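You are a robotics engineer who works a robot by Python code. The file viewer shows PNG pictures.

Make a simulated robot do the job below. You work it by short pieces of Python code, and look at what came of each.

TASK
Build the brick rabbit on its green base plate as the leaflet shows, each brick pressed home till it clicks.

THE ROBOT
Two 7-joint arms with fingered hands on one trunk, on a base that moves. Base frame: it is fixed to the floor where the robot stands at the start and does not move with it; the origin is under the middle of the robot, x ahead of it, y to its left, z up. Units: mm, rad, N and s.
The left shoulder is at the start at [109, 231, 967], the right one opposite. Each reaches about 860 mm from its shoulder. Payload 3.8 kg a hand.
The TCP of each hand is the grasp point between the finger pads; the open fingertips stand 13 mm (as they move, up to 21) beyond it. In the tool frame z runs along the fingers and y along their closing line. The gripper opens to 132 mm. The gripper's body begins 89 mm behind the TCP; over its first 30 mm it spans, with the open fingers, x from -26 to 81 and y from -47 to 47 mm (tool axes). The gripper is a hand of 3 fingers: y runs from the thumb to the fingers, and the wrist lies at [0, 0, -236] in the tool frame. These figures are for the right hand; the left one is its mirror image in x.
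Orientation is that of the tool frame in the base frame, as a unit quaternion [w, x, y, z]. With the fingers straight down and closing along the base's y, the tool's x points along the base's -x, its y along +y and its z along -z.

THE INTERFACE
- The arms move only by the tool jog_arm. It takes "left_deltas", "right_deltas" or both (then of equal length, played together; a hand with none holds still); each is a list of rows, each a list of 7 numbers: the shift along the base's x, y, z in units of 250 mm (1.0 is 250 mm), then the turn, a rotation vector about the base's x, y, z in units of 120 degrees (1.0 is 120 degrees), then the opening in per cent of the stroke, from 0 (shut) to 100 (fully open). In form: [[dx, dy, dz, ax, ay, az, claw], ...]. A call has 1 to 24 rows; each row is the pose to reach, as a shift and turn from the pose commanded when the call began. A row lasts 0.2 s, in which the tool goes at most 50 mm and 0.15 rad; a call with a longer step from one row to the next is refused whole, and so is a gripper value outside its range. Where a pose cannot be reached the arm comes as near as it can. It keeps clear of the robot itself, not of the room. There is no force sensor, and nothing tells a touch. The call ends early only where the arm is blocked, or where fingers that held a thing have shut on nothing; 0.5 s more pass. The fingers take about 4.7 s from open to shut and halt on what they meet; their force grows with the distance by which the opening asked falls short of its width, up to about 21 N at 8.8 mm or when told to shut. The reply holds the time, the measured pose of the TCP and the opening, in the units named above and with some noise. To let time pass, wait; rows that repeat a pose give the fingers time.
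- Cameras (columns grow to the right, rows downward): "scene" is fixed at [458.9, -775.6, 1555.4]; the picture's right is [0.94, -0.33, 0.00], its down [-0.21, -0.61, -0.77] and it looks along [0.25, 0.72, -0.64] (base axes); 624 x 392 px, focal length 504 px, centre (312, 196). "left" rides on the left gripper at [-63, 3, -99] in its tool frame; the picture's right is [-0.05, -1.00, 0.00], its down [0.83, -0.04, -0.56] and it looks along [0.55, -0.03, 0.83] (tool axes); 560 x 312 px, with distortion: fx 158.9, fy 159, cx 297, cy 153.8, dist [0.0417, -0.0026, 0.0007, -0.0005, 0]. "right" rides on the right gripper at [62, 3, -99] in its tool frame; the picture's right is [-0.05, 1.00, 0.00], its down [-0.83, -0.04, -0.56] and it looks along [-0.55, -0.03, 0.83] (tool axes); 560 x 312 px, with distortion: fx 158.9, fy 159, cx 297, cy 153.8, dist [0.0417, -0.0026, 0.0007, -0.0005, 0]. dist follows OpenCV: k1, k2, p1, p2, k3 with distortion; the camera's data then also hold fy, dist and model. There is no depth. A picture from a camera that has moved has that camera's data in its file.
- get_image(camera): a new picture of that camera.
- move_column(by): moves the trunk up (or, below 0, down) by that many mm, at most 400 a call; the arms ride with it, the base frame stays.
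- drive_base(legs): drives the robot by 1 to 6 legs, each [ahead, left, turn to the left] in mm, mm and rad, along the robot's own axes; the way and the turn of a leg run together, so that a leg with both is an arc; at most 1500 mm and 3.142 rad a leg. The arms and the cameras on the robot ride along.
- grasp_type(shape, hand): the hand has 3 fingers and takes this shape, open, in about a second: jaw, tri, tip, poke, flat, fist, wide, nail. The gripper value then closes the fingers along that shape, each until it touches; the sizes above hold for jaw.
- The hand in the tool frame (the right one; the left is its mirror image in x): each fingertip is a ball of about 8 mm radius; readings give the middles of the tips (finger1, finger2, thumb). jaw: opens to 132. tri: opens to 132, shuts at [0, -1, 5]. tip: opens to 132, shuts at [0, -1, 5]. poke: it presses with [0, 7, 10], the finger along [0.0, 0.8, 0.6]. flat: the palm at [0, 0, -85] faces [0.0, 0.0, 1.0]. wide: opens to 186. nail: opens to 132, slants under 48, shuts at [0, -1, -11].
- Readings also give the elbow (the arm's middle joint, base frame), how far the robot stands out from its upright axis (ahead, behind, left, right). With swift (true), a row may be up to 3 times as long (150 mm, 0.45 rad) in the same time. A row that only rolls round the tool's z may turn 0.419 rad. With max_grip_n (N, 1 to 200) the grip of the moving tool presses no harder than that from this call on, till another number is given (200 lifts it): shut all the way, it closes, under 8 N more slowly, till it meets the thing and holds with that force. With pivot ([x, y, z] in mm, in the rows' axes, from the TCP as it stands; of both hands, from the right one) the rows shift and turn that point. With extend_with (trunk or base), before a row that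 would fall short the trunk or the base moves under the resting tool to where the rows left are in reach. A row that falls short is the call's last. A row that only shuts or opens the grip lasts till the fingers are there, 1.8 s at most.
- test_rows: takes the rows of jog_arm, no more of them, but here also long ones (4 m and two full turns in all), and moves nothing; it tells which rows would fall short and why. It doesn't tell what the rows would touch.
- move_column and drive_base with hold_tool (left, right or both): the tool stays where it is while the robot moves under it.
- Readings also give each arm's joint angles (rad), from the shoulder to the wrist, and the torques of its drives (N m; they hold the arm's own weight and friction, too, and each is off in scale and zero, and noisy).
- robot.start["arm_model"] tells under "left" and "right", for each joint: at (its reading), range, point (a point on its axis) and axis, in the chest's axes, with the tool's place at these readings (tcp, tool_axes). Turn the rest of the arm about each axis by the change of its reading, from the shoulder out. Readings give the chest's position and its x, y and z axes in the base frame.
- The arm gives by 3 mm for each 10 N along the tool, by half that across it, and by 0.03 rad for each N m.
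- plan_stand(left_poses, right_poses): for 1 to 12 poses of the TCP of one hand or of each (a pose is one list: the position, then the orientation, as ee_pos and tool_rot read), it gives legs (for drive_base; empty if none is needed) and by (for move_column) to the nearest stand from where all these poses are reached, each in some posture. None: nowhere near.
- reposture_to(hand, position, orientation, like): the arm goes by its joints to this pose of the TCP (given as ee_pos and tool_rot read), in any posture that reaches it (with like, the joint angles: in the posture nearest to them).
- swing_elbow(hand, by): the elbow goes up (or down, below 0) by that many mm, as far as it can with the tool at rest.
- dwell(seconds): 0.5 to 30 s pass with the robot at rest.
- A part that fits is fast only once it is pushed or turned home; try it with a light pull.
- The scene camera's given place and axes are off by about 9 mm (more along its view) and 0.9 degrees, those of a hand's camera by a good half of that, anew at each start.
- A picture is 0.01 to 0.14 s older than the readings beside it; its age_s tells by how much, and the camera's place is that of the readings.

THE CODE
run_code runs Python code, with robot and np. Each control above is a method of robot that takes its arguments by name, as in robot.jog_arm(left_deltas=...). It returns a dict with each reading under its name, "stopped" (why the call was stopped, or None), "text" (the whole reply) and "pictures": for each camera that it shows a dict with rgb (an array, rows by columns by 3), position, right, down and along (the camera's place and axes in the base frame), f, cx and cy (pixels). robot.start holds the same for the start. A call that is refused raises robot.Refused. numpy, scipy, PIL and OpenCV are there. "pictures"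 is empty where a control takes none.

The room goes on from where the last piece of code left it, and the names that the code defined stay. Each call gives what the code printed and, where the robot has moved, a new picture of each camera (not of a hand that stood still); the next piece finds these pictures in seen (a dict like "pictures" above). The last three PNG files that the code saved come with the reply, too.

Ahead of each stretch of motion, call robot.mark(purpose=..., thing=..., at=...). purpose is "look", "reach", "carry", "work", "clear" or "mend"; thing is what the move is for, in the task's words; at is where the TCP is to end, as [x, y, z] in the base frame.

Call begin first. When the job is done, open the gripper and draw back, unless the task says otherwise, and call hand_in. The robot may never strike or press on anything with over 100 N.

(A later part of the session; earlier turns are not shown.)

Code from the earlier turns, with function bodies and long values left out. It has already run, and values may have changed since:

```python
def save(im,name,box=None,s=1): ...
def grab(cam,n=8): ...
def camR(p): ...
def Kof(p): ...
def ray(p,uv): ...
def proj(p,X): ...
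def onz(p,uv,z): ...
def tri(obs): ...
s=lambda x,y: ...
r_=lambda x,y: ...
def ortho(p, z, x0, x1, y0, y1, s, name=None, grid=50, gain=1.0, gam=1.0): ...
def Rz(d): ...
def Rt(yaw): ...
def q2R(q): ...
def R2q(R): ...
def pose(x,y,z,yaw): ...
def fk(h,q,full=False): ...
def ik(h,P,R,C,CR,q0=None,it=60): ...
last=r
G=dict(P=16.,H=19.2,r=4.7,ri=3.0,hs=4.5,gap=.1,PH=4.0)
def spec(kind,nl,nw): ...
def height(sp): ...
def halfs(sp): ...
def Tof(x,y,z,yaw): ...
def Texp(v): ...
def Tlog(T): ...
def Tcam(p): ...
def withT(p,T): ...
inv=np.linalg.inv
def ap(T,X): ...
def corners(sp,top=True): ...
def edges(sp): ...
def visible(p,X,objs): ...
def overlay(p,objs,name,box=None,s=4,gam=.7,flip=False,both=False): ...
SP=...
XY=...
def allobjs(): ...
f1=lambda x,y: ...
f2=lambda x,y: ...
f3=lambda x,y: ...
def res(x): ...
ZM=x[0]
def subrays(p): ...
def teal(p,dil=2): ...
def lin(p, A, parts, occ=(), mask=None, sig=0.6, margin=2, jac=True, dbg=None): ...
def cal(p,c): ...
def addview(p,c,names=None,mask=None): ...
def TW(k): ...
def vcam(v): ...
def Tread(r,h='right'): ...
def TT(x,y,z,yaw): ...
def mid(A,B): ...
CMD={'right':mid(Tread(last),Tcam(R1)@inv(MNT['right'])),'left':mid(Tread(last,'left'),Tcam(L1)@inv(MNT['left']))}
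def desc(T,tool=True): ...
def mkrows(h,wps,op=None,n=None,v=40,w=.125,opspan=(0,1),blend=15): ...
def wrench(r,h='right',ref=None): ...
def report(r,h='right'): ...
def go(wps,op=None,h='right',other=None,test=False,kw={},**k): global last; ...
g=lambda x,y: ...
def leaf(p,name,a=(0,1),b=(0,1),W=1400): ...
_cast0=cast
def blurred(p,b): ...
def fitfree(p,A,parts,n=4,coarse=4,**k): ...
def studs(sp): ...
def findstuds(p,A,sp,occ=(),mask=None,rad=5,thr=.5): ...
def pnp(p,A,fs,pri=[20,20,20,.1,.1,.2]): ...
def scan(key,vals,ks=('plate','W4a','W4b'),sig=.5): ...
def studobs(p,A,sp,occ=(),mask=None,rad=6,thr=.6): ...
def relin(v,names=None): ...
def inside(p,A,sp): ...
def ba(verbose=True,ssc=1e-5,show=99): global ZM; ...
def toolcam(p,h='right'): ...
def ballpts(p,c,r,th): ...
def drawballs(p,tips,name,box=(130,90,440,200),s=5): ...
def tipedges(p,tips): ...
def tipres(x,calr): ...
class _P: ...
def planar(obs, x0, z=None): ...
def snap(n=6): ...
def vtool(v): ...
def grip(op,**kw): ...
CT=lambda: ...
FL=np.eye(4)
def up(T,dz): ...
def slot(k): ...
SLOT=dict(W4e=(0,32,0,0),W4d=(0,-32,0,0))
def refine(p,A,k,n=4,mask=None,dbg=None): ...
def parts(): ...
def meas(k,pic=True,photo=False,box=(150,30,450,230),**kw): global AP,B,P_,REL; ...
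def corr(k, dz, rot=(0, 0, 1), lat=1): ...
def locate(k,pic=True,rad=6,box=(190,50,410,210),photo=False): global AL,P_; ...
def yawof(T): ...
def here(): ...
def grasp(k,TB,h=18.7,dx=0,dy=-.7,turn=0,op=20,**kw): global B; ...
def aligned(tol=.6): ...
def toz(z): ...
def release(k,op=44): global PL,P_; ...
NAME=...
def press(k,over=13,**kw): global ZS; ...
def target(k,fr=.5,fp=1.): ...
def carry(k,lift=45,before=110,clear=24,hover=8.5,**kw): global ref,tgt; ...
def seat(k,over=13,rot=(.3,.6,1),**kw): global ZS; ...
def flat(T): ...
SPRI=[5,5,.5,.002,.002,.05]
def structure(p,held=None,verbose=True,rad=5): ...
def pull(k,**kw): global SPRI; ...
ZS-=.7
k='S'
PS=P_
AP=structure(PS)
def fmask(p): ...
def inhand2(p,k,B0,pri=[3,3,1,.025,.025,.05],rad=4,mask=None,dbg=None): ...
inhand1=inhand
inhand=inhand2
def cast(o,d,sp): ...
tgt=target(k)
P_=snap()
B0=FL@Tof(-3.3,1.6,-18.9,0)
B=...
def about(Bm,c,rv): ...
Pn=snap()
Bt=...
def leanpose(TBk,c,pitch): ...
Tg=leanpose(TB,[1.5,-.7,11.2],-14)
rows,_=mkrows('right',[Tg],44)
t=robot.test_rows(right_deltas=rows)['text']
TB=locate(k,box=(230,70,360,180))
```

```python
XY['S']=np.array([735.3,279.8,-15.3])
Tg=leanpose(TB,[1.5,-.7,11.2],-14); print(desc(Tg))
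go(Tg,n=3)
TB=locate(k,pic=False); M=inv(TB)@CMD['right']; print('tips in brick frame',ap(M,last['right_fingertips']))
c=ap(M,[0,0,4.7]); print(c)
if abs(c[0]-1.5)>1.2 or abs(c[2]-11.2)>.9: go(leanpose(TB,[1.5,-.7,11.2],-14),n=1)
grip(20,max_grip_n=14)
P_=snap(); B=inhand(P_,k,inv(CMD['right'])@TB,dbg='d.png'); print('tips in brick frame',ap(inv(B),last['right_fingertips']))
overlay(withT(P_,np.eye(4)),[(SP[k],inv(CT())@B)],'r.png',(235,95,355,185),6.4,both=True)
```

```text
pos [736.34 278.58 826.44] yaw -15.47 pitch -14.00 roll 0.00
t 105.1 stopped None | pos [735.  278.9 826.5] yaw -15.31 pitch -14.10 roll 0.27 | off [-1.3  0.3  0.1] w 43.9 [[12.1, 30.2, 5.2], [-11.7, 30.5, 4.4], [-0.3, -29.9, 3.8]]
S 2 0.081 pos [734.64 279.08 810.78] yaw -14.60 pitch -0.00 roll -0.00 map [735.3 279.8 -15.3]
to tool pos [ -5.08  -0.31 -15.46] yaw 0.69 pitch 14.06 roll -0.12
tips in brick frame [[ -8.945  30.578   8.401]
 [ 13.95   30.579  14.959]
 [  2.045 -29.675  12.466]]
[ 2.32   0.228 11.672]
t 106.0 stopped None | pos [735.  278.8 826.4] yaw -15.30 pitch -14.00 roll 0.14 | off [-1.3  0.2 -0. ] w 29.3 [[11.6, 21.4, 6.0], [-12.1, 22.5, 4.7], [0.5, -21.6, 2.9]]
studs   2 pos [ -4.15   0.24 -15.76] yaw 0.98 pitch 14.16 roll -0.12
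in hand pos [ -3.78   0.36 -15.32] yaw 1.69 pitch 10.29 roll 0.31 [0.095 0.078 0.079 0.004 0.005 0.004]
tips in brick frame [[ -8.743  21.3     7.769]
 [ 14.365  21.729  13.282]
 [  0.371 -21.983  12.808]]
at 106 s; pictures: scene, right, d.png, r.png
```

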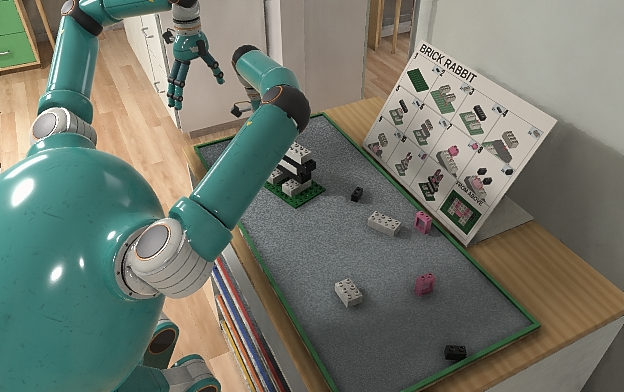

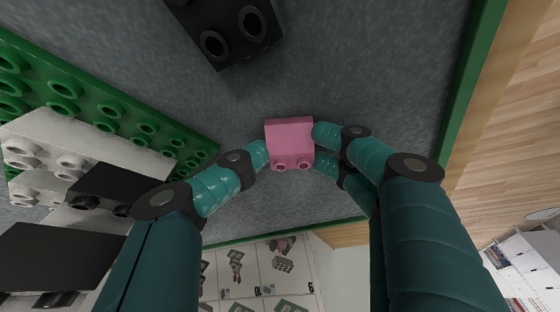

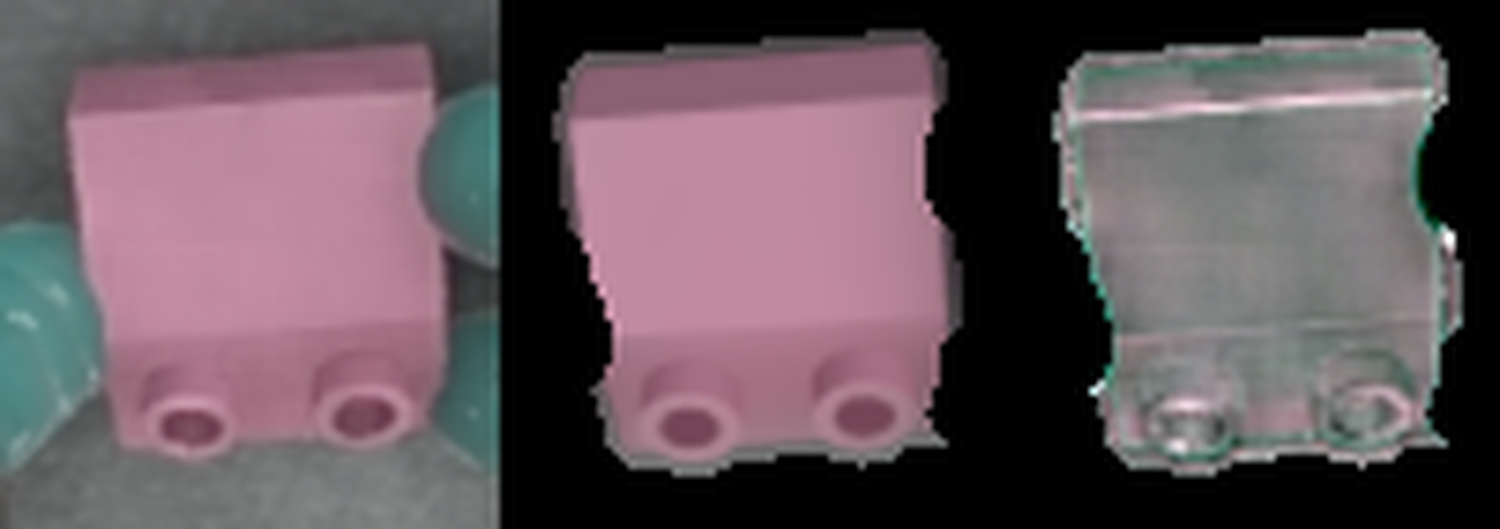

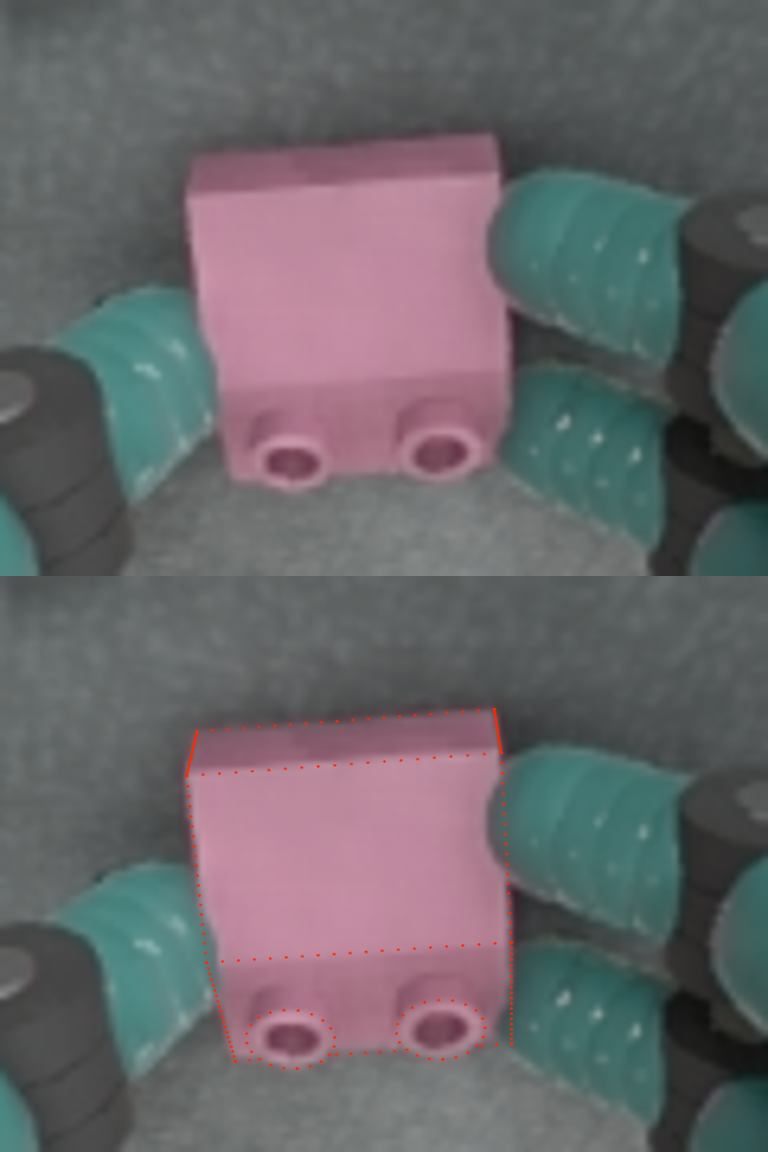

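```python
Pg=P_; Bg=B
Bs=CT()@inv(Tcam(cal(PS,'right')))@Tof(733.44,279.88,810.41,-10.06); print('flat ref',desc(FL@Bs,False)); inhand(PS,k,Bs)
tgt=target(k)
robot.mark(purpose='carry',thing=NAME[k],at=tgt[:3,3].round().tolist())
go(up(CMD['right'],25),n=3)
P_=snap(); B=inhand(P_,k,B,dbg='d.png')
a=Pg['rgb'][105:180,250:335]; b=P_['rgb'][105:180,250:335]; save(np.concatenate([a,b],1)*1.3,'r.png',s=9)
```

```text
flat ref pos [ -5.22   0.88 -44.73] yaw 0.17 pitch 0.00 roll 0.20
studs   2 pos [ -5.11   0.89 -44.98] yaw 0.19 pitch 0.08 roll 0.26
in hand pos [ -4.27   0.63 -46.1 ] yaw -0.18 pitch -0.63 roll -0.34 [0.087 0.086 0.109 0.004 0.004 0.003]
t 107.0 stopped None | pos [736.6 279.9 852.1] yaw -15.43 pitch -13.98 roll 0.27 | off [0.3 1.3 0.7] w 28.6 [[11.6, 21.4, 6.0], [-12.1, 22.5, 4.7], [0.5, -21.6, 2.9]]
studs   2 pos [ -3.67   0.35 -15.63] yaw 2.16 pitch 10.38 roll 0.37
in hand pos [ -3.79   0.29 -15.72] yaw 1.68 pitch 11.10 roll 0.08 [0.082 0.078 0.081 0.004 0.005 0.003]
at 107 s; pictures: scene, right, d.png, r.png
```

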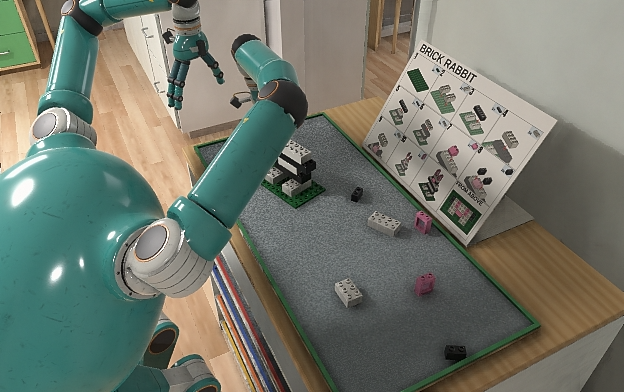

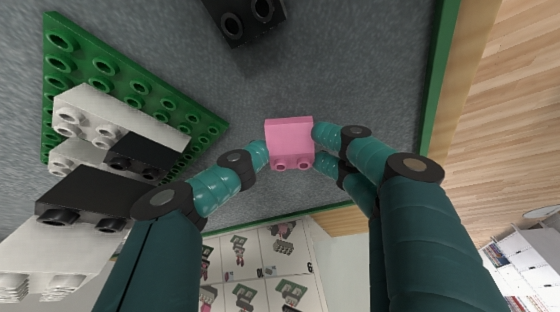

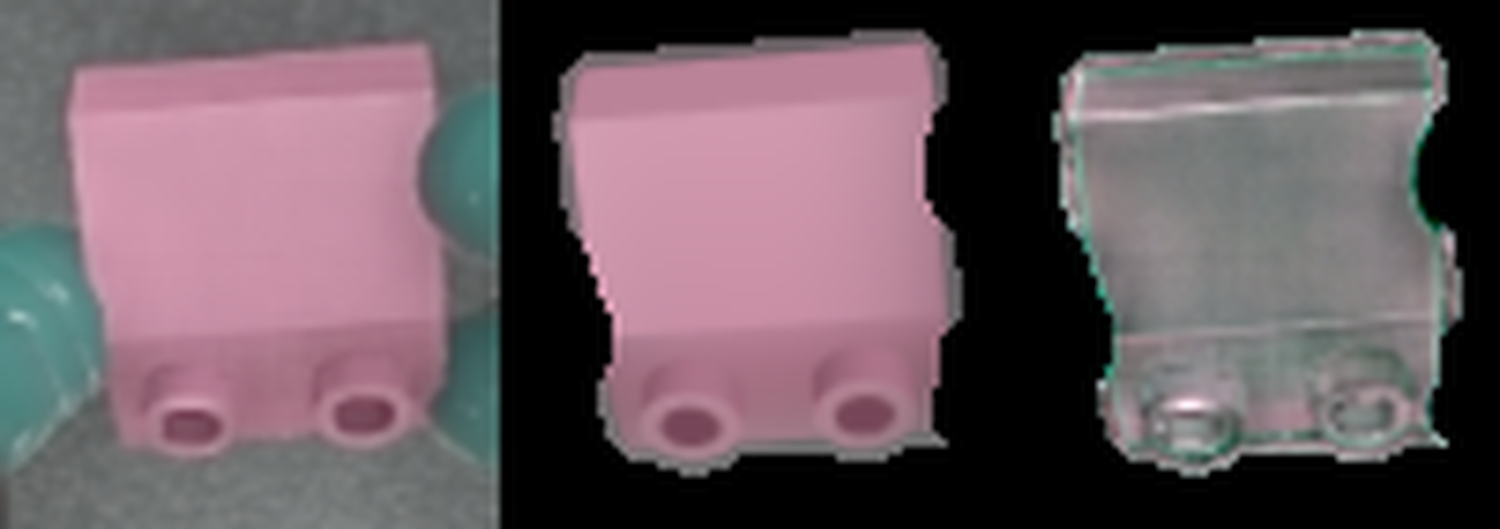

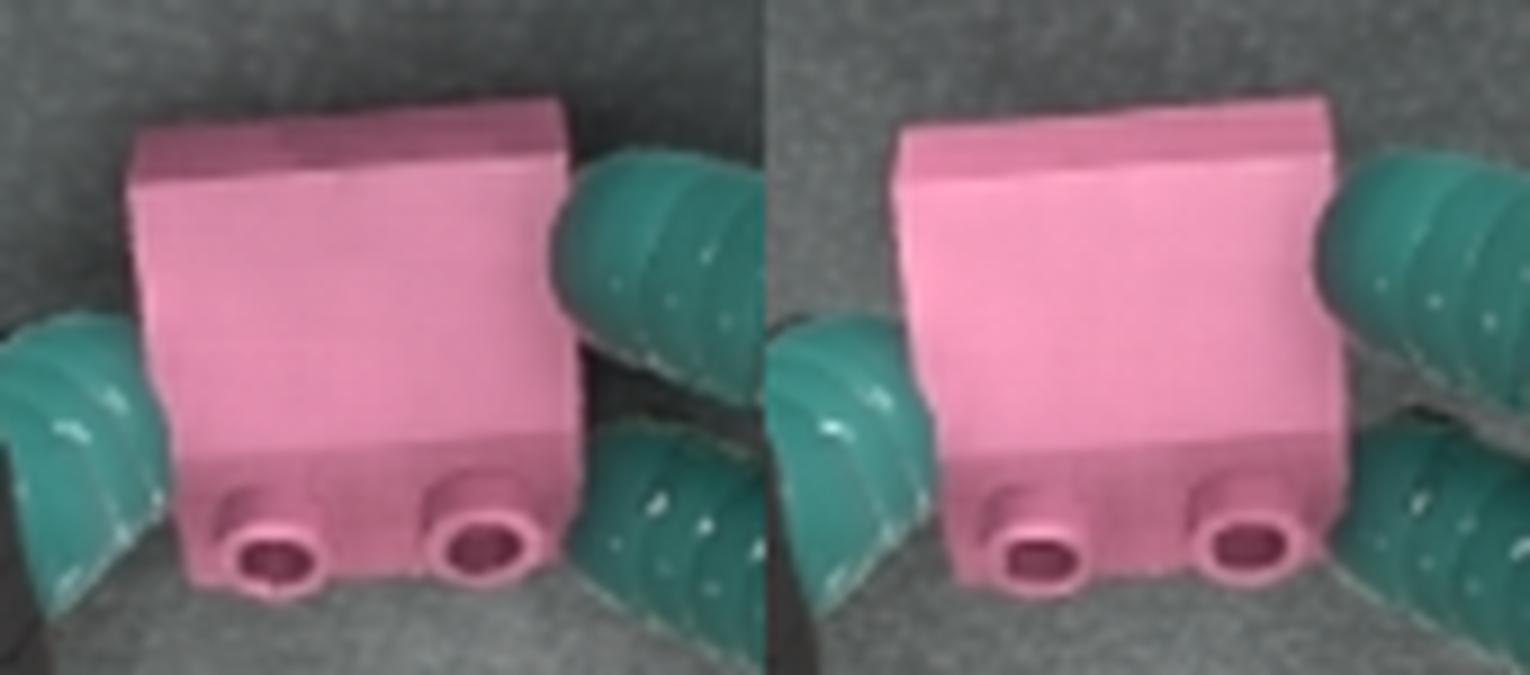

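```python
def fitc(p,A0,k,pri,n=7,mask=None):
    A=A0; Q=np.diag(1/np.array(pri)**2)
    for i in range(n):
        o=lin(p,A,[(SP[k],np.eye(4))],mask=mask,sig=.5); W=inv(o['C'])
        A=A@Texp(np.linalg.solve(W+Q,W@o['d']*1.2+Q@Tlog(inv(A)@A0)))
    return A,o['rms']
G0=dict(G); mg=fmask(Pg)
Bf=FL@Tof(-4.15,.24,-15.5,1.3)@Texp([0,0,0,0,np.radians(14),0])
for gap,lip,hs in [(.1,8.4,4.4),(.25,8.4,4.4),(.1,7.6,4.4),(.25,7.6,4.4),(.25,8,4.8),(.25,8,4.0),(.4,8,4.4)]:
    G.update(gap=gap,lip=lip,hs=hs)
    A1,r1=fitc(PS,inv(CT())@Bs,k,[3,3,.02,1e-4,1e-4,.05]); A2,r2=fitc(Pg,inv(CT())@Bf,k,[3,3,.02,1e-4,1e-4,.05],mask=mg); A3,r3=fitc(Pg,A2,k,[3,3,3,.1,.1,.1],mask=mg,n=10); A4,r4=fitc(PS,A1,k,[3,3,3,.1,.1,.1],n=10)
    print(gap,lip,hs,round(r1,2),round(r4,2),round(r2,2),round(r3,2),'\n  ',desc(FL@CT()@A4,False),'\n  ',desc(FL@CT()@A2,False),'\n  ',desc(FL@CT()@A3,False))
G.update(G0)
```

```text
0.1 8.4 4.4 7.34 5.65 8.4 6.77 
   pos [ -4.14   0.63 -46.43] yaw -0.07 pitch -0.55 roll -0.13 
   pos [ -4.46   0.23 -15.42] yaw 1.07 pitch 14.00 roll -0.06 
   pos [ -3.72   0.48 -15.22] yaw 2.06 pitch 8.67 roll 0.85
0.25 8.4 4.4 6.18 5.57 8.43 6.86 
   pos [ -4.51   0.82 -45.53] yaw 0.16 pitch -0.83 roll 0.37 
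   pos [ -4.7    0.24 -15.35] yaw 1.22 pitch 14.00 roll -0.02 
   pos [ -4.25   0.4  -14.55] yaw 1.73 pitch 9.04 roll 0.40
0.1 7.6 4.4 7.41 5.43 6.65 6.16 
   pos [ -4.1    0.64 -46.57] yaw -0.11 pitch -0.32 roll -0.04 
   pos [ -4.56   0.21 -15.39] yaw 1.24 pitch 14.00 roll -0.02 
   pos [ -4.     0.33 -15.28] yaw 1.88 pitch 11.03 roll 0.46
0.25 7.6 4.4 6.15 5.52 6.98 6.34 
   pos [ -4.52   0.78 -45.54] yaw 0.07 pitch -0.58 roll 0.24 
   pos [ -4.8    0.22 -15.32] yaw 1.48 pitch 14.00 roll 0.04 
   pos [ -4.42   0.33 -14.68] yaw 1.84 pitch 11.11 roll 0.35
0.25 8 4.8 6.57 5.65 7.29 6.56 
   pos [ -4.47   0.67 -45.56] yaw -0.17 pitch -1.17 roll -0.19 
   pos [ -4.98   0.23 -15.29] yaw 1.29 pitch 14.00 roll -0.00 
   pos [ -4.17   0.34 -15.21] yaw 2.10 pitch 10.14 roll 0.50
0.25 8 4.0 5.88 5.46 8.43 6.72 
   pos [ -4.62   0.8  -45.39] yaw 0.09 pitch -0.21 roll 0.31 
   pos [ -4.62   0.21 -15.36] yaw 1.34 pitch 14.00 roll 0.01 
   pos [ -4.55   0.48 -14.17] yaw 1.82 pitch 10.44 roll 0.65
0.4 8 4.4 5.85 5.64 8.06 6.69 
   pos [ -4.94   0.55 -44.54] yaw -0.46 pitch -0.88 roll -0.77 
   pos [ -4.93   0.18 -15.28] yaw 1.45 pitch 14.00 roll 0.04 
   pos [ -4.69   0.25 -14.08] yaw 1.48 pitch 10.03 roll -0.21
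at 107 s; pictures: none, as the robot has not moved
```

```python
G.update(lip=7.1,gap=.2)
SPR=[3,3,.4,.005,.005,.02]
B=inhand(P_,k,FL@Tof(-4.6,.25,-15.4,1.6)@Texp([0,0,0,0,np.radians(13.5),0]),pri=SPR)
tgt=target(k); print(desc(tgt)); C=CMD['right']
W=up(C,948-C[2,3]); W[:3,:3]=Rz(14)@W[:3,:3]
wp=[W,up(tgt,24),up(tgt,8.5)]
rows,_=mkrows('right',wp,None,blend=10); t=robot.test_rows(right_deltas=rows)['text']; print(len(rows),t); assert 'every row' in t
go(wp,blend=10); ref=last
BOX=(150,50,450,260); meas(k,box=BOX,pri=SPR)
```

```text
studs   2 pos [ -4.46   0.24 -15.41] yaw 1.76 pitch 13.50 roll 0.02
in hand pos [ -4.4    0.18 -15.47] yaw 1.51 pitch 13.43 roll -0.17 [0.084 0.064 0.073 0.003 0.003 0.003]
pos [717.14 131.17 928.21] yaw 22.71 pitch -13.42 roll 0.27
8 every row is in reach
right fingertips at the last pose, as now bent (base frame): [[699.0, 147.0, 929.0], [720.0, 157.0, 935.0], [726.0, 112.0, 934.0]]
t 109.0 stopped None | pos [716.2 131.6 937.4] yaw 22.62 pitch -13.27 roll 0.16 | off [-0.9  0.4  0.7] w 28.3 [[11.6, 21.4, 6.0], [-12.1, 22.5, 4.7], [0.0, -22.4, 4.1]]
studs   2 pos [ -4.14   0.05 -15.65] yaw 1.68 pitch 13.44 roll -0.14
in hand pos [ -4.     0.11 -15.86] yaw 1.42 pitch 13.46 roll -0.12 [0.153 0.078 0.122 0.004 0.004 0.005]
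plate 0.071 pos [715.91 132.48 809.82] yaw 24.32 pitch -0.10 roll -0.14 {'plate': (25, [-0.01, 0.03]), 'W4e': (4, [-0.05, 0.04]), 'W4d': (4, [0.06, -0.1]), 'K8': (1, [0.42, -0.32]), 'W6': (1, [-0.15, 0.18])}
REL pos [-0.71 -1.11  9.33] yaw -0.20 pitch 0.25 roll -0.09
at 109 s; pictures: scene, right, r.png
```

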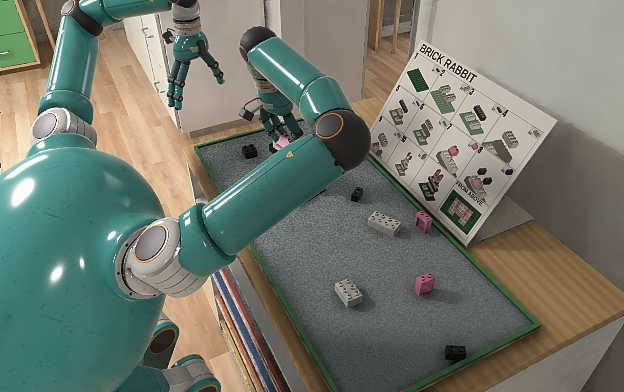

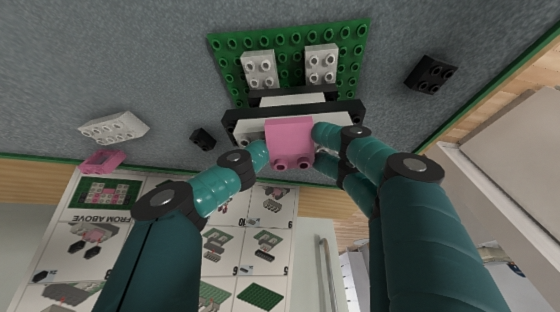

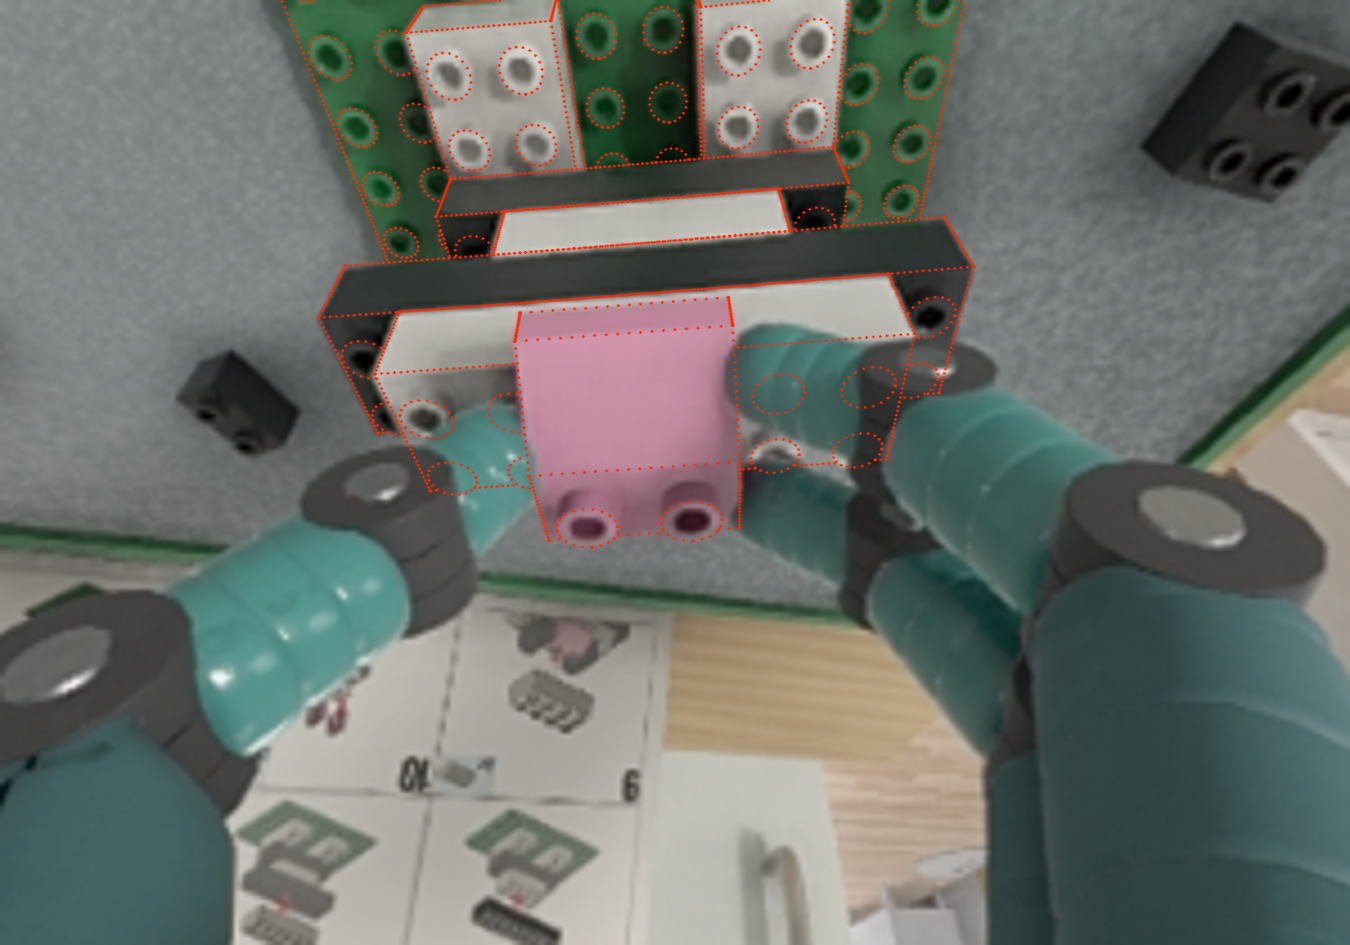

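```python
inhand=inhand1; SPR=[3,3,.05,.002,.002,.01]
B=FL@Tof(-4.25,.1,-15.55,1.5)@Texp([0,0,0,0,np.radians(13.4),0])
meas(k,pic=False,pri=SPR)
seat(k,6.5,rot=(0,0,1),pri=SPR)
```

```text
in hand 2 0.076 pos [ -4.2    0.12 -15.57] yaw 1.71 pitch 13.40 roll 0.04
plate 0.072 pos [715.91 132.48 809.82] yaw 24.32 pitch -0.10 roll -0.13 {'plate': (25, [-0.01, 0.02]), 'W4e': (4, [-0.05, 0.04]), 'W4d': (4, [0.06, -0.1]), 'K8': (1, [0.43, -0.33]), 'W6': (1, [-0.15, 0.18])}
REL pos [-0.97 -1.1   9.58] yaw 0.08 pitch 0.20 roll -0.00
t 109.7 stopped None | pos [716.4 133.1 932.4] yaw 22.61 pitch -13.40 roll 0.25 | off [-1.2  0.5  1.3] w 28.3 [[11.6, 21.4, 6.0], [-12.1, 22.5, 4.7], [0.0, -22.4, 4.1]]
in hand 2 0.04 pos [ -4.14   0.13 -15.58] yaw 1.68 pitch 13.40 roll 0.04
plate 0.087 pos [715.88 133.07 809.78] yaw 24.22 pitch -0.08 roll -0.06 {'plate': (25, [-0.01, -0.02]), 'W4e': (4, [-0.06, -0.04]), 'W4d': (4, [0.1, 0.08]), 'K8': (1, [0.55, -0.29]), 'W6': (1, [-0.37, 0.14])}
REL pos [0.57 0.13 3.94] yaw 0.07 pitch 0.06 roll -0.06
t 110.8 stopped None | pos [715.8 132.6 929.2] yaw 22.63 pitch -13.77 roll 0.29 | off [-1.3  0.4  8.5] w 28.6 [[11.6, 21.4, 6.0], [-12.3, 21.2, 4.2], [-0.1, -22.7, 3.5]]
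F [ -2.986   1.287 -12.754   0.143  -0.054  -0.12 ]
in hand 2 0.019 pos [ -3.39   0.1  -15.76] yaw 1.82 pitch 13.40 roll 0.06
plate 0.073 pos [716.   132.39 810.18] yaw 24.23 pitch -0.07 roll -0.05 {'plate': (25, [-0.03, 0.02]), 'W4e': (4, [0.05, -0.09]), 'W4d': (4, [0.13, -0.12])}
REL pos [ 0.88  0.02 -0.16] yaw 0.22 pitch -0.31 roll -0.02
at 111 s; pictures: scene, right, r.png
```

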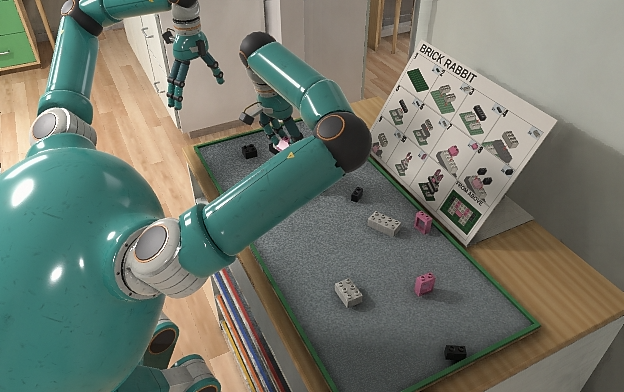

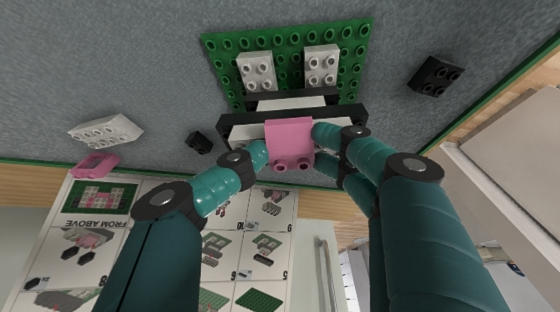

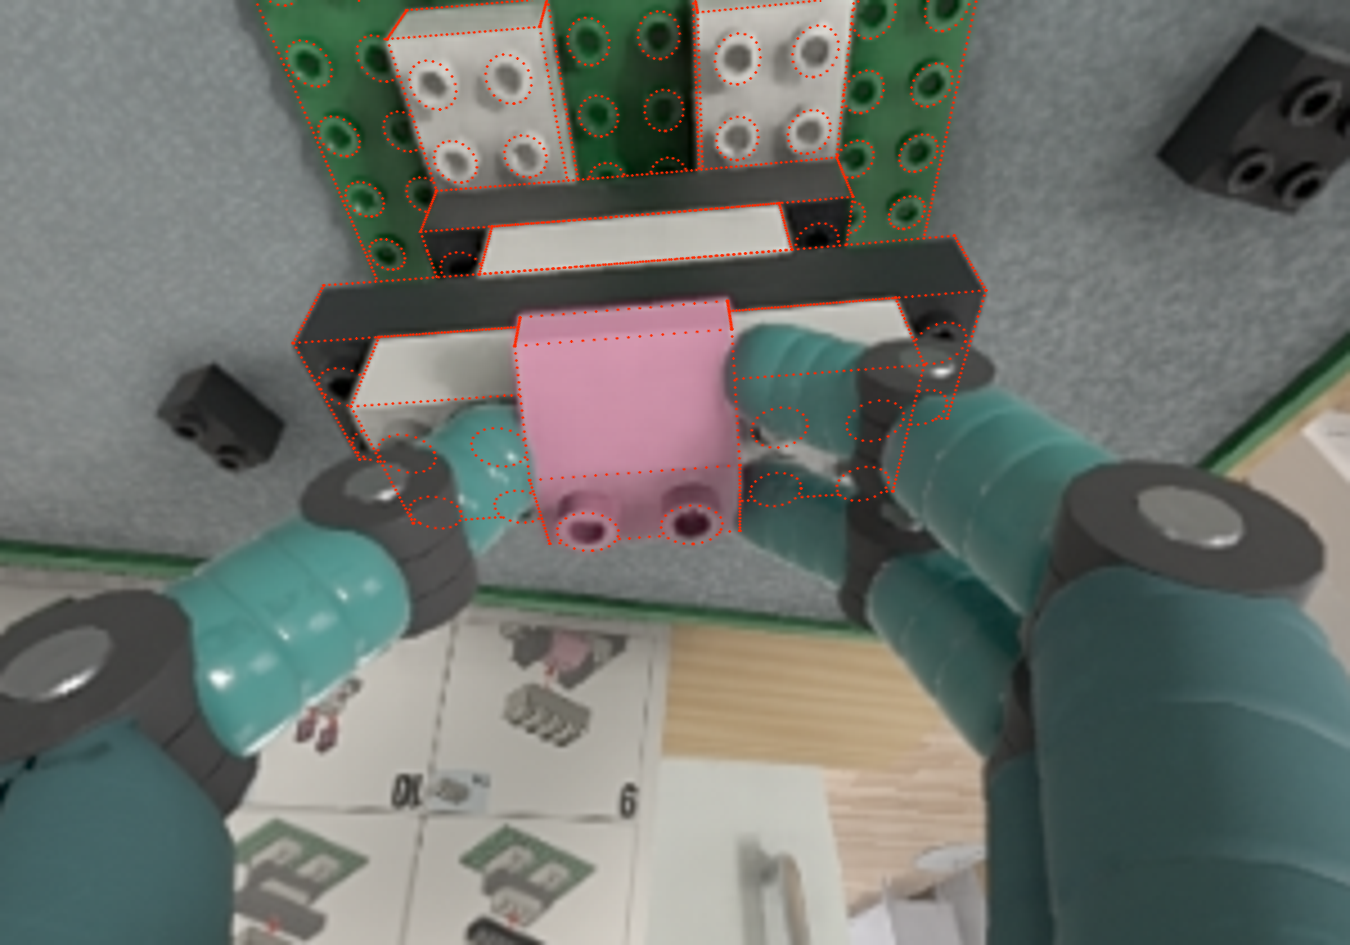

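```python
ZS-=.3
print(pull(k,pri=SPR))
overlay(withT(P_,np.eye(4)),[(s_,AP@T) for s_,T in parts()]+[(SP[k],AP@slot(k))],'r.png',(200,10,390,190),6)
```

```text
t 111.7 stopped None | pos [717.5 133.5 928.6] yaw 22.51 pitch -13.27 roll 0.17 | off [ 0.4  1.3 -1. ] w 28.4 [[11.6, 21.4, 6.0], [-11.8, 21.8, 5.2], [-0.3, -22.1, 3.9]]
in hand 2 0.078 pos [ -4.31   0.1  -15.55] yaw 1.88 pitch 13.41 roll 0.08
plate 0.096 pos [714.23 131.75 809.86] yaw 23.93 pitch 0.72 roll -0.26 {'plate': (25, [0.03, -0.01]), 'W4e': (4, [0.04, 0.02]), 'W4d': (4, [0.06, -0.05])}
REL pos [ 0.59 -0.29  0.63] yaw 0.55 pitch -0.57 roll 0.08
structure rose 0.1
False
at 112 s; pictures: scene, r.png
```

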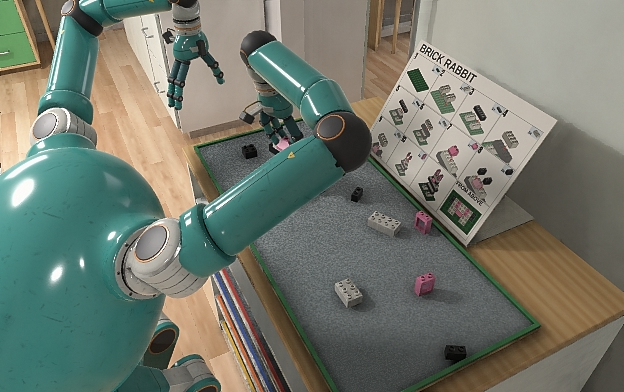

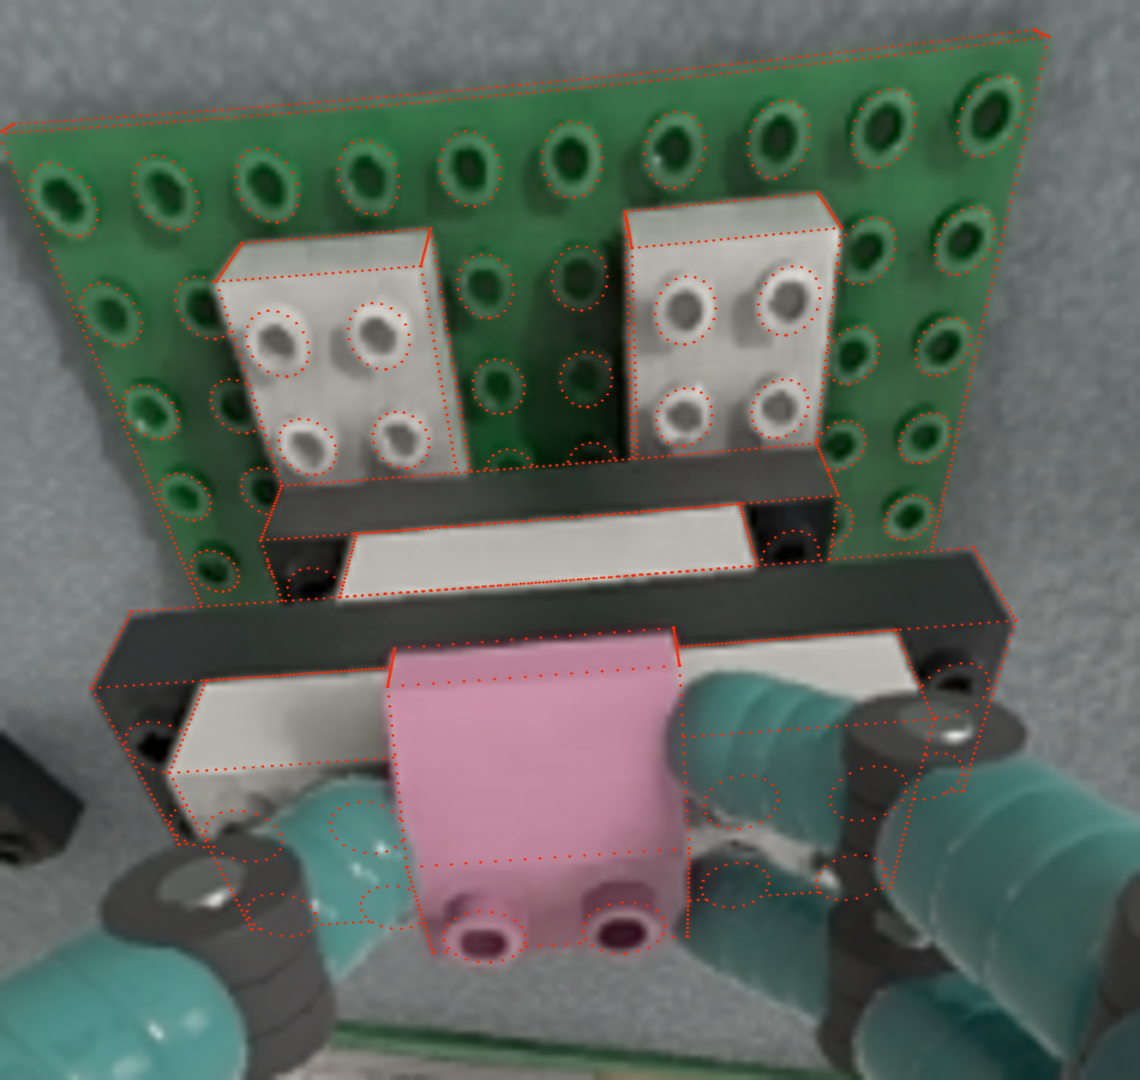

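```python
go(up(CMD['right'],2.3),n=1); old=SPRI; SPRI=[5,5,3,.015,.015,.05]; meas(k,pic=False,pri=SPR); SPRI=old
overlay(withT(P_,np.eye(4)),[(s_,AP@T) for s_,T in parts()]+[(SP[k],AP@slot(k))],'r.png',(200,10,390,190),6)
```

```text
t 112.4 stopped None | pos [716.7 132.7 932.8] yaw 22.51 pitch -13.27 roll 0.17 | off [-0.4  0.5  0.9] w 28.3 [[11.6, 21.4, 6.0], [-11.8, 21.8, 5.2], [-0.3, -22.1, 3.9]]
in hand 2 0.089 pos [ -4.31   0.08 -15.55] yaw 1.93 pitch 13.41 roll 0.09
plate 0.057 pos [714.82 131.5  813.79] yaw 23.88 pitch 0.72 roll -0.21 {'plate': (25, [0.01, -0.02]), 'W4e': (4, [0.01, 0.03]), 'W4d': (4, [0.13, 0.01])}
REL pos [ 0.56 -0.13  0.61] yaw 0.59 pitch -0.65 roll 0.04
at 113 s; pictures: scene, r.png
```

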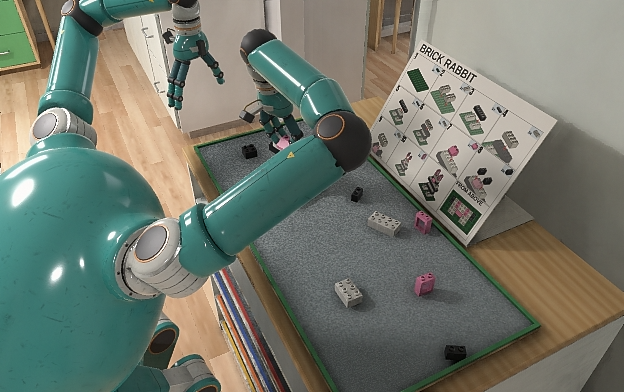

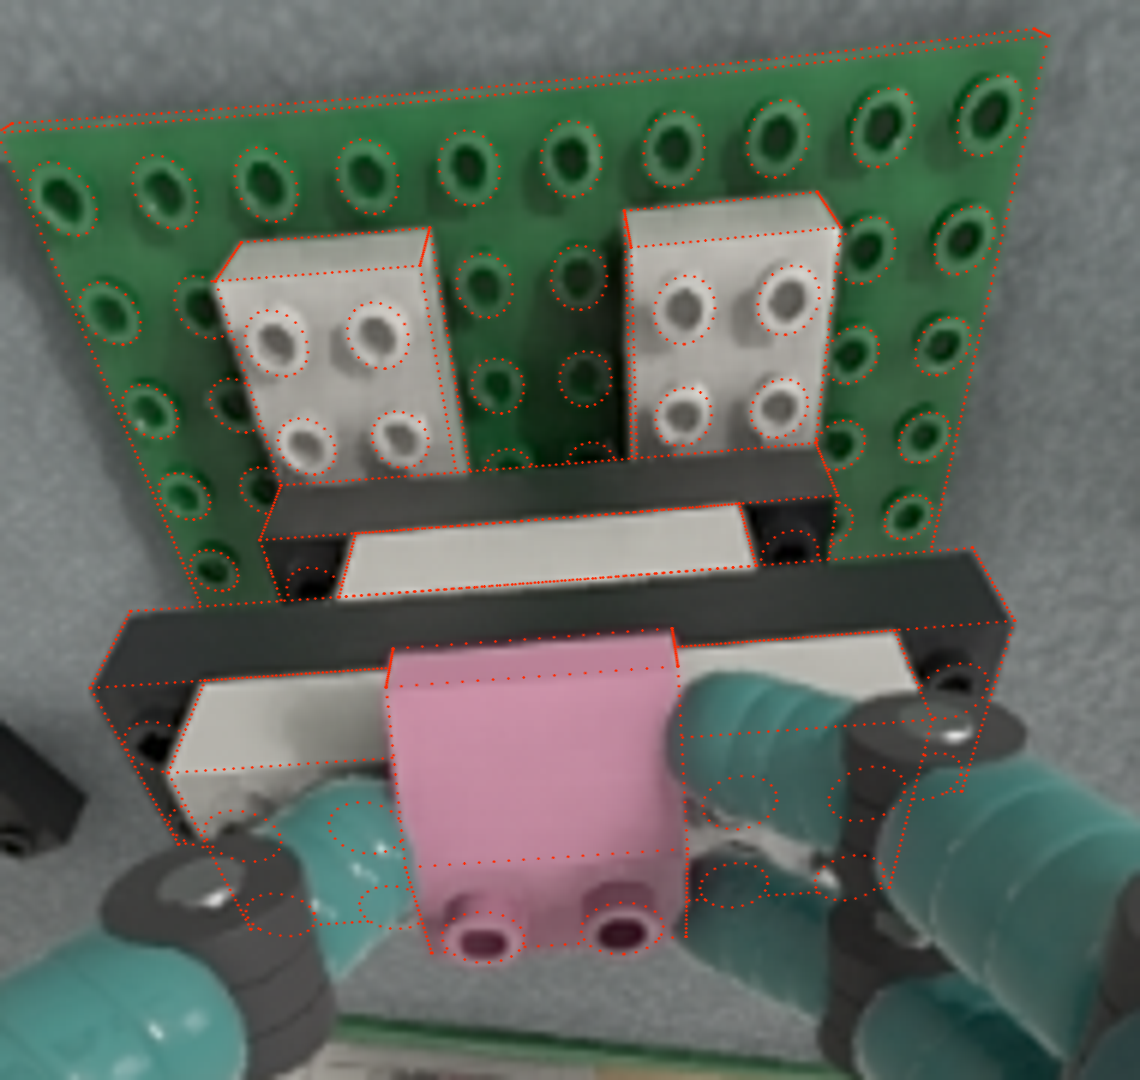

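```python
ZS+=.9
release(k)
G['gap']=.15
k='K2a'; x,y,a=XY[k]; SLOT['W4b']=(16,0,6,-90)
C=CMD['right']; W=up(C,34); W2=TT(790,75,955,-15)
wp=[W,W2,TT(x,y,900,a-92),TT(x,y,ZM+43,a-92)]
rows,_=mkrows('right',wp,44,blend=10); t=robot.test_rows(right_deltas=rows)['text']; print(len(rows),t); assert 'every row' in t
robot.mark(purpose='reach',thing=NAME[k],at=[round(x),round(y),829])
go(wp,44,blend=10)
TB=locate(k,box=(230,70,360,180),photo=True); PH_=P_; AH_=AL
```

```text
t 113.1 stopped None | pos [717.2 133.2 928.5] yaw 22.50 pitch -13.40 roll 0.26 | off [0.1 1.  1.6] w 28.4 [[11.6, 21.4, 6.0], [-11.7, 21.2, 4.6], [-0.3, -22.1, 3.9]]
t 114.3 stopped None | pos [717.4 132.6 928.2] yaw 22.51 pitch -13.38 roll 0.15 | off [0.3 0.4 1.3] w 44.0 [[12.4, 29.0, 4.9], [-12.6, 30.5, 5.3], [-0.3, -30.7, 4.8]]
plate 0.091 pos [714.84 131.58 809.86] yaw 23.92 pitch 0.11 roll -0.14 {'plate': (25, [-0.03, 0.01]), 'W4e': (4, [0.04, -0.04]), 'W4d': (4, [0.1, -0.14]), 'W6': (1, [0.43, 0.04]), 'S': (2, [-0.03, 0.55])}
15 every row is in reach
right fingertips at the last pose, as now bent (base frame): [[865.0, 59.0, 849.0], [881.0, 42.0, 849.0], [827.0, 11.0, 850.0]]
t 117.6 stopped None | pos [851.6  32.5 854.7] yaw -49.54 pitch 0.16 roll -0.20 | off [0.7 1.7 1.2] w 43.9 [[12.5, 29.8, 4.8], [-12.6, 30.5, 5.3], [-0.3, -30.7, 4.8]]
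Traceback (most recent call last):
  File "code67", line 11, in <module>
    TB=locate(k,box=(230,70,360,180),photo=True); PH_=P_; AH_=AL
  File "code36", line 8, in locate
    if len(fs)<2: overlay(withT(P_,np.eye(4)),[(SP[k],A)],'r.png',None,2.7); raise RuntimeError('not found')
                                                                             ^^^^^^^^^^^^^^^^^^^^^^^^^^^^^^^
RuntimeError: not found
at 118 s; pictures: scene, right, r.png
```

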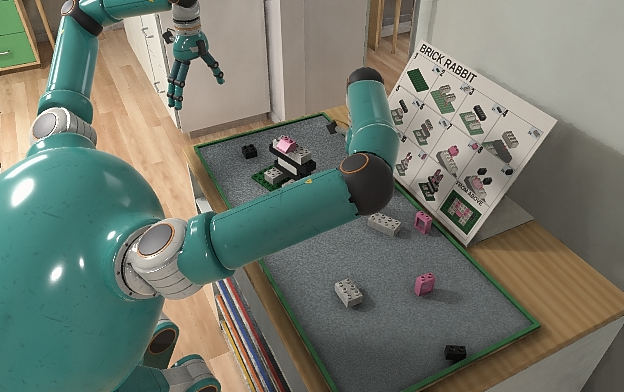

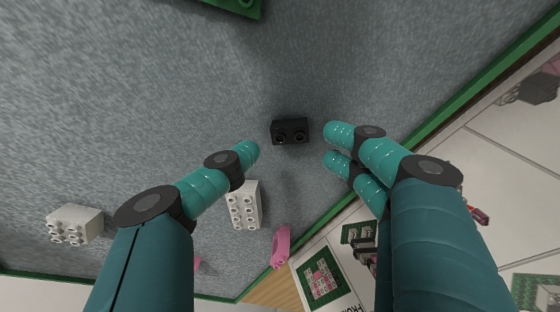

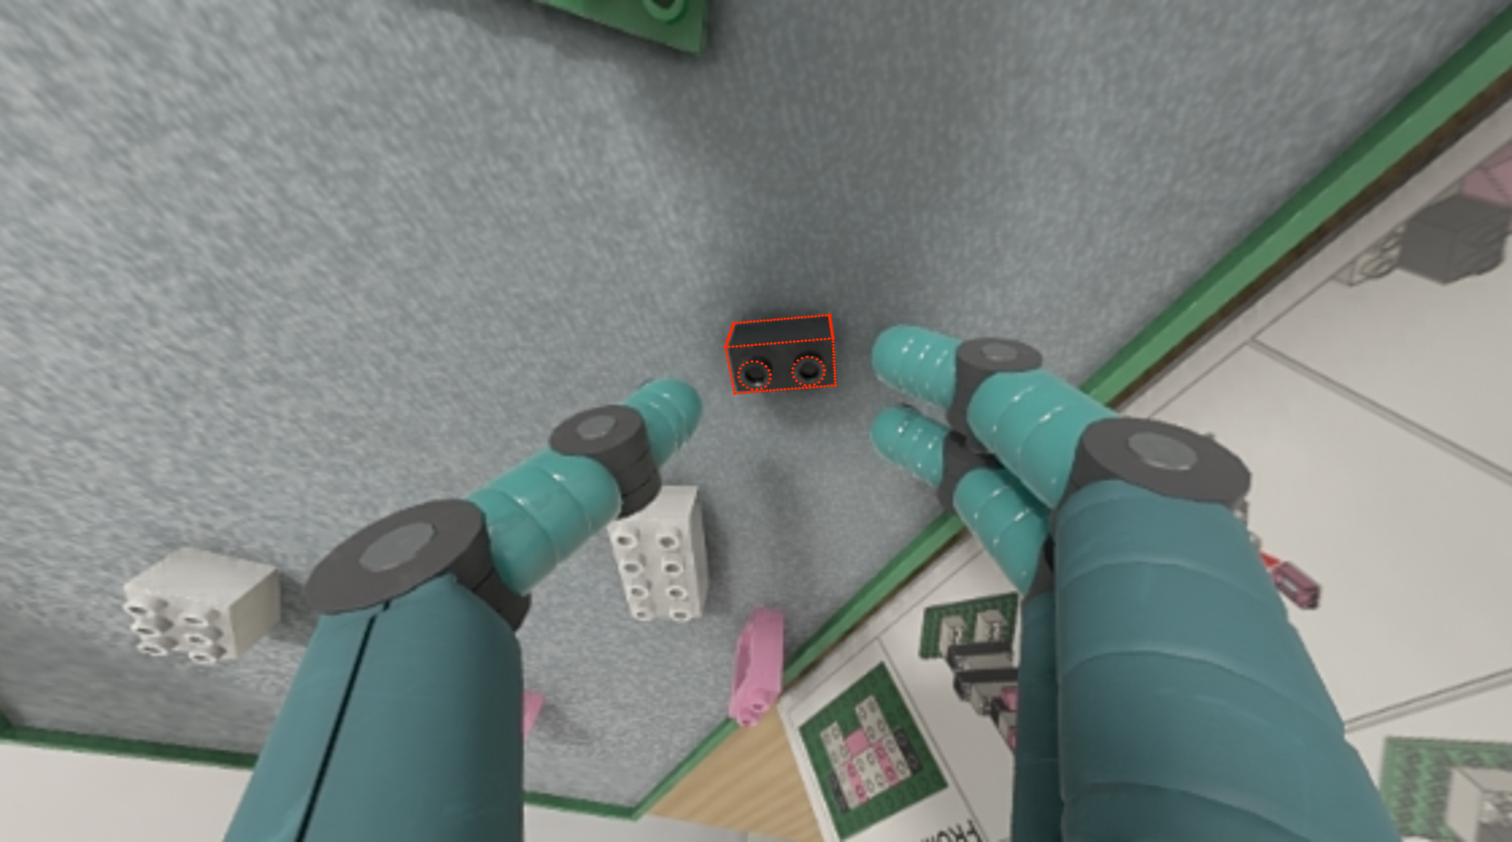

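```python
def locate2(k,box=(240,85,350,175)):
    global P_,AL
    P_=snap(); Tc=Tcam(cal(P_,'right')); A0=inv(Tc)@TW(k)@Texp([0,0,-.4,0,0,0])
    AL,r=fitc(P_,A0,k,[5,5,.3,.002,.002,.1],n=12,mask=teal(P_,2)); print(k,r,desc(Tc@AL,False),'map',XY[k]); print('to tool',desc(FL@CT()@AL,False))
    Af,r=fitc(P_,AL,k,[5,5,3,.1,.1,.1],n=10,mask=teal(P_,2)); print('free fit vs flat',r,desc(inv(AL)@Af,False))
    overlay(withT(P_,np.eye(4)),[(SP[k],AL)],'a.png',box,6,both=True,gam=.5)
    return CMD['right']@CT()@AL
def inhand3(p,k,B0,pri=[3,3,.5,.03,.03,.1],dbg='d.png'):
    A,r=fitc(p,inv(CT())@B0,k,pri,n=12,mask=fmask(p)); lin(p,A,[(SP[k],np.eye(4))],mask=fmask(p),sig=.5,jac=False,dbg=dbg)
    print('in hand',round(r,2),desc(FL@CT()@A,False)); return CT()@A
inhand=inhand3
TB=locate2(k); PH_=P_; AH_=AL
assert np.hypot(*(TB[:2,3]-XY[k][:2]))<4
def grasp2(k,TB,s,h,f=12):
    global B,P_
    c=TB[:3,3]+Rz(yawof(TB))@[-.3,.75*s,h]; T=TT(*c,yawof(TB)-90-2.07*s)
    go(T,n=3); grip(16,max_grip_n=f)
    P_=snap(); B=inhand(P_,k,inv(T)@TB@Texp([1.5,0,0,0,0,0])); print('tips in brick frame',ap(inv(B),last['right_fingertips']))
    overlay(withT(P_,np.eye(4)),[(SP[k],inv(CT())@B)],'r.png',(235,95,355,185),6.4,both=True,gam=.5)
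grasp2(k,TB,1,18.3)
```

```text
K2a 4.63974411590031 pos [851.55  30.52 809.57] yaw 42.61 pitch -0.06 roll -0.03 map [850.858  30.774  42.664]
to tool pos [  1.43  -1.13 -45.07] yaw 92.12 pitch -0.29 roll -0.19
free fit vs flat 4.436217809705745 pos [ 0.11 -0.3  -0.5 ] yaw 0.12 pitch -0.75 roll -0.51
t 118.7 stopped None | pos [850.3  30.1 827.6] yaw -49.44 pitch 0.11 roll -0.30 | off [0.1 0.8 0.9] w 43.9 [[12.5, 29.8, 4.8], [-12.6, 30.5, 5.3], [-0.3, -30.7, 4.8]]
t 119.8 stopped None | pos [850.3  30.2 827.7] yaw -49.44 pitch 0.16 roll -0.20 | off [0.1 0.9 1. ] w 27.2 [[12.1, 21.4, 4.4], [-12.1, 14.8, 3.2], [0.0, -19.3, 3.2]]
in hand 3.56 pos [  0.74   2.45 -17.21] yaw 97.29 pitch 1.70 roll -1.31
tips in brick frame [[ 20.035  10.02   13.639]
 [ 10.386 -13.161  14.023]
 [-21.888   3.187  13.439]]
at 120 s; pictures: scene, right, a.png, d.png, r.png
```

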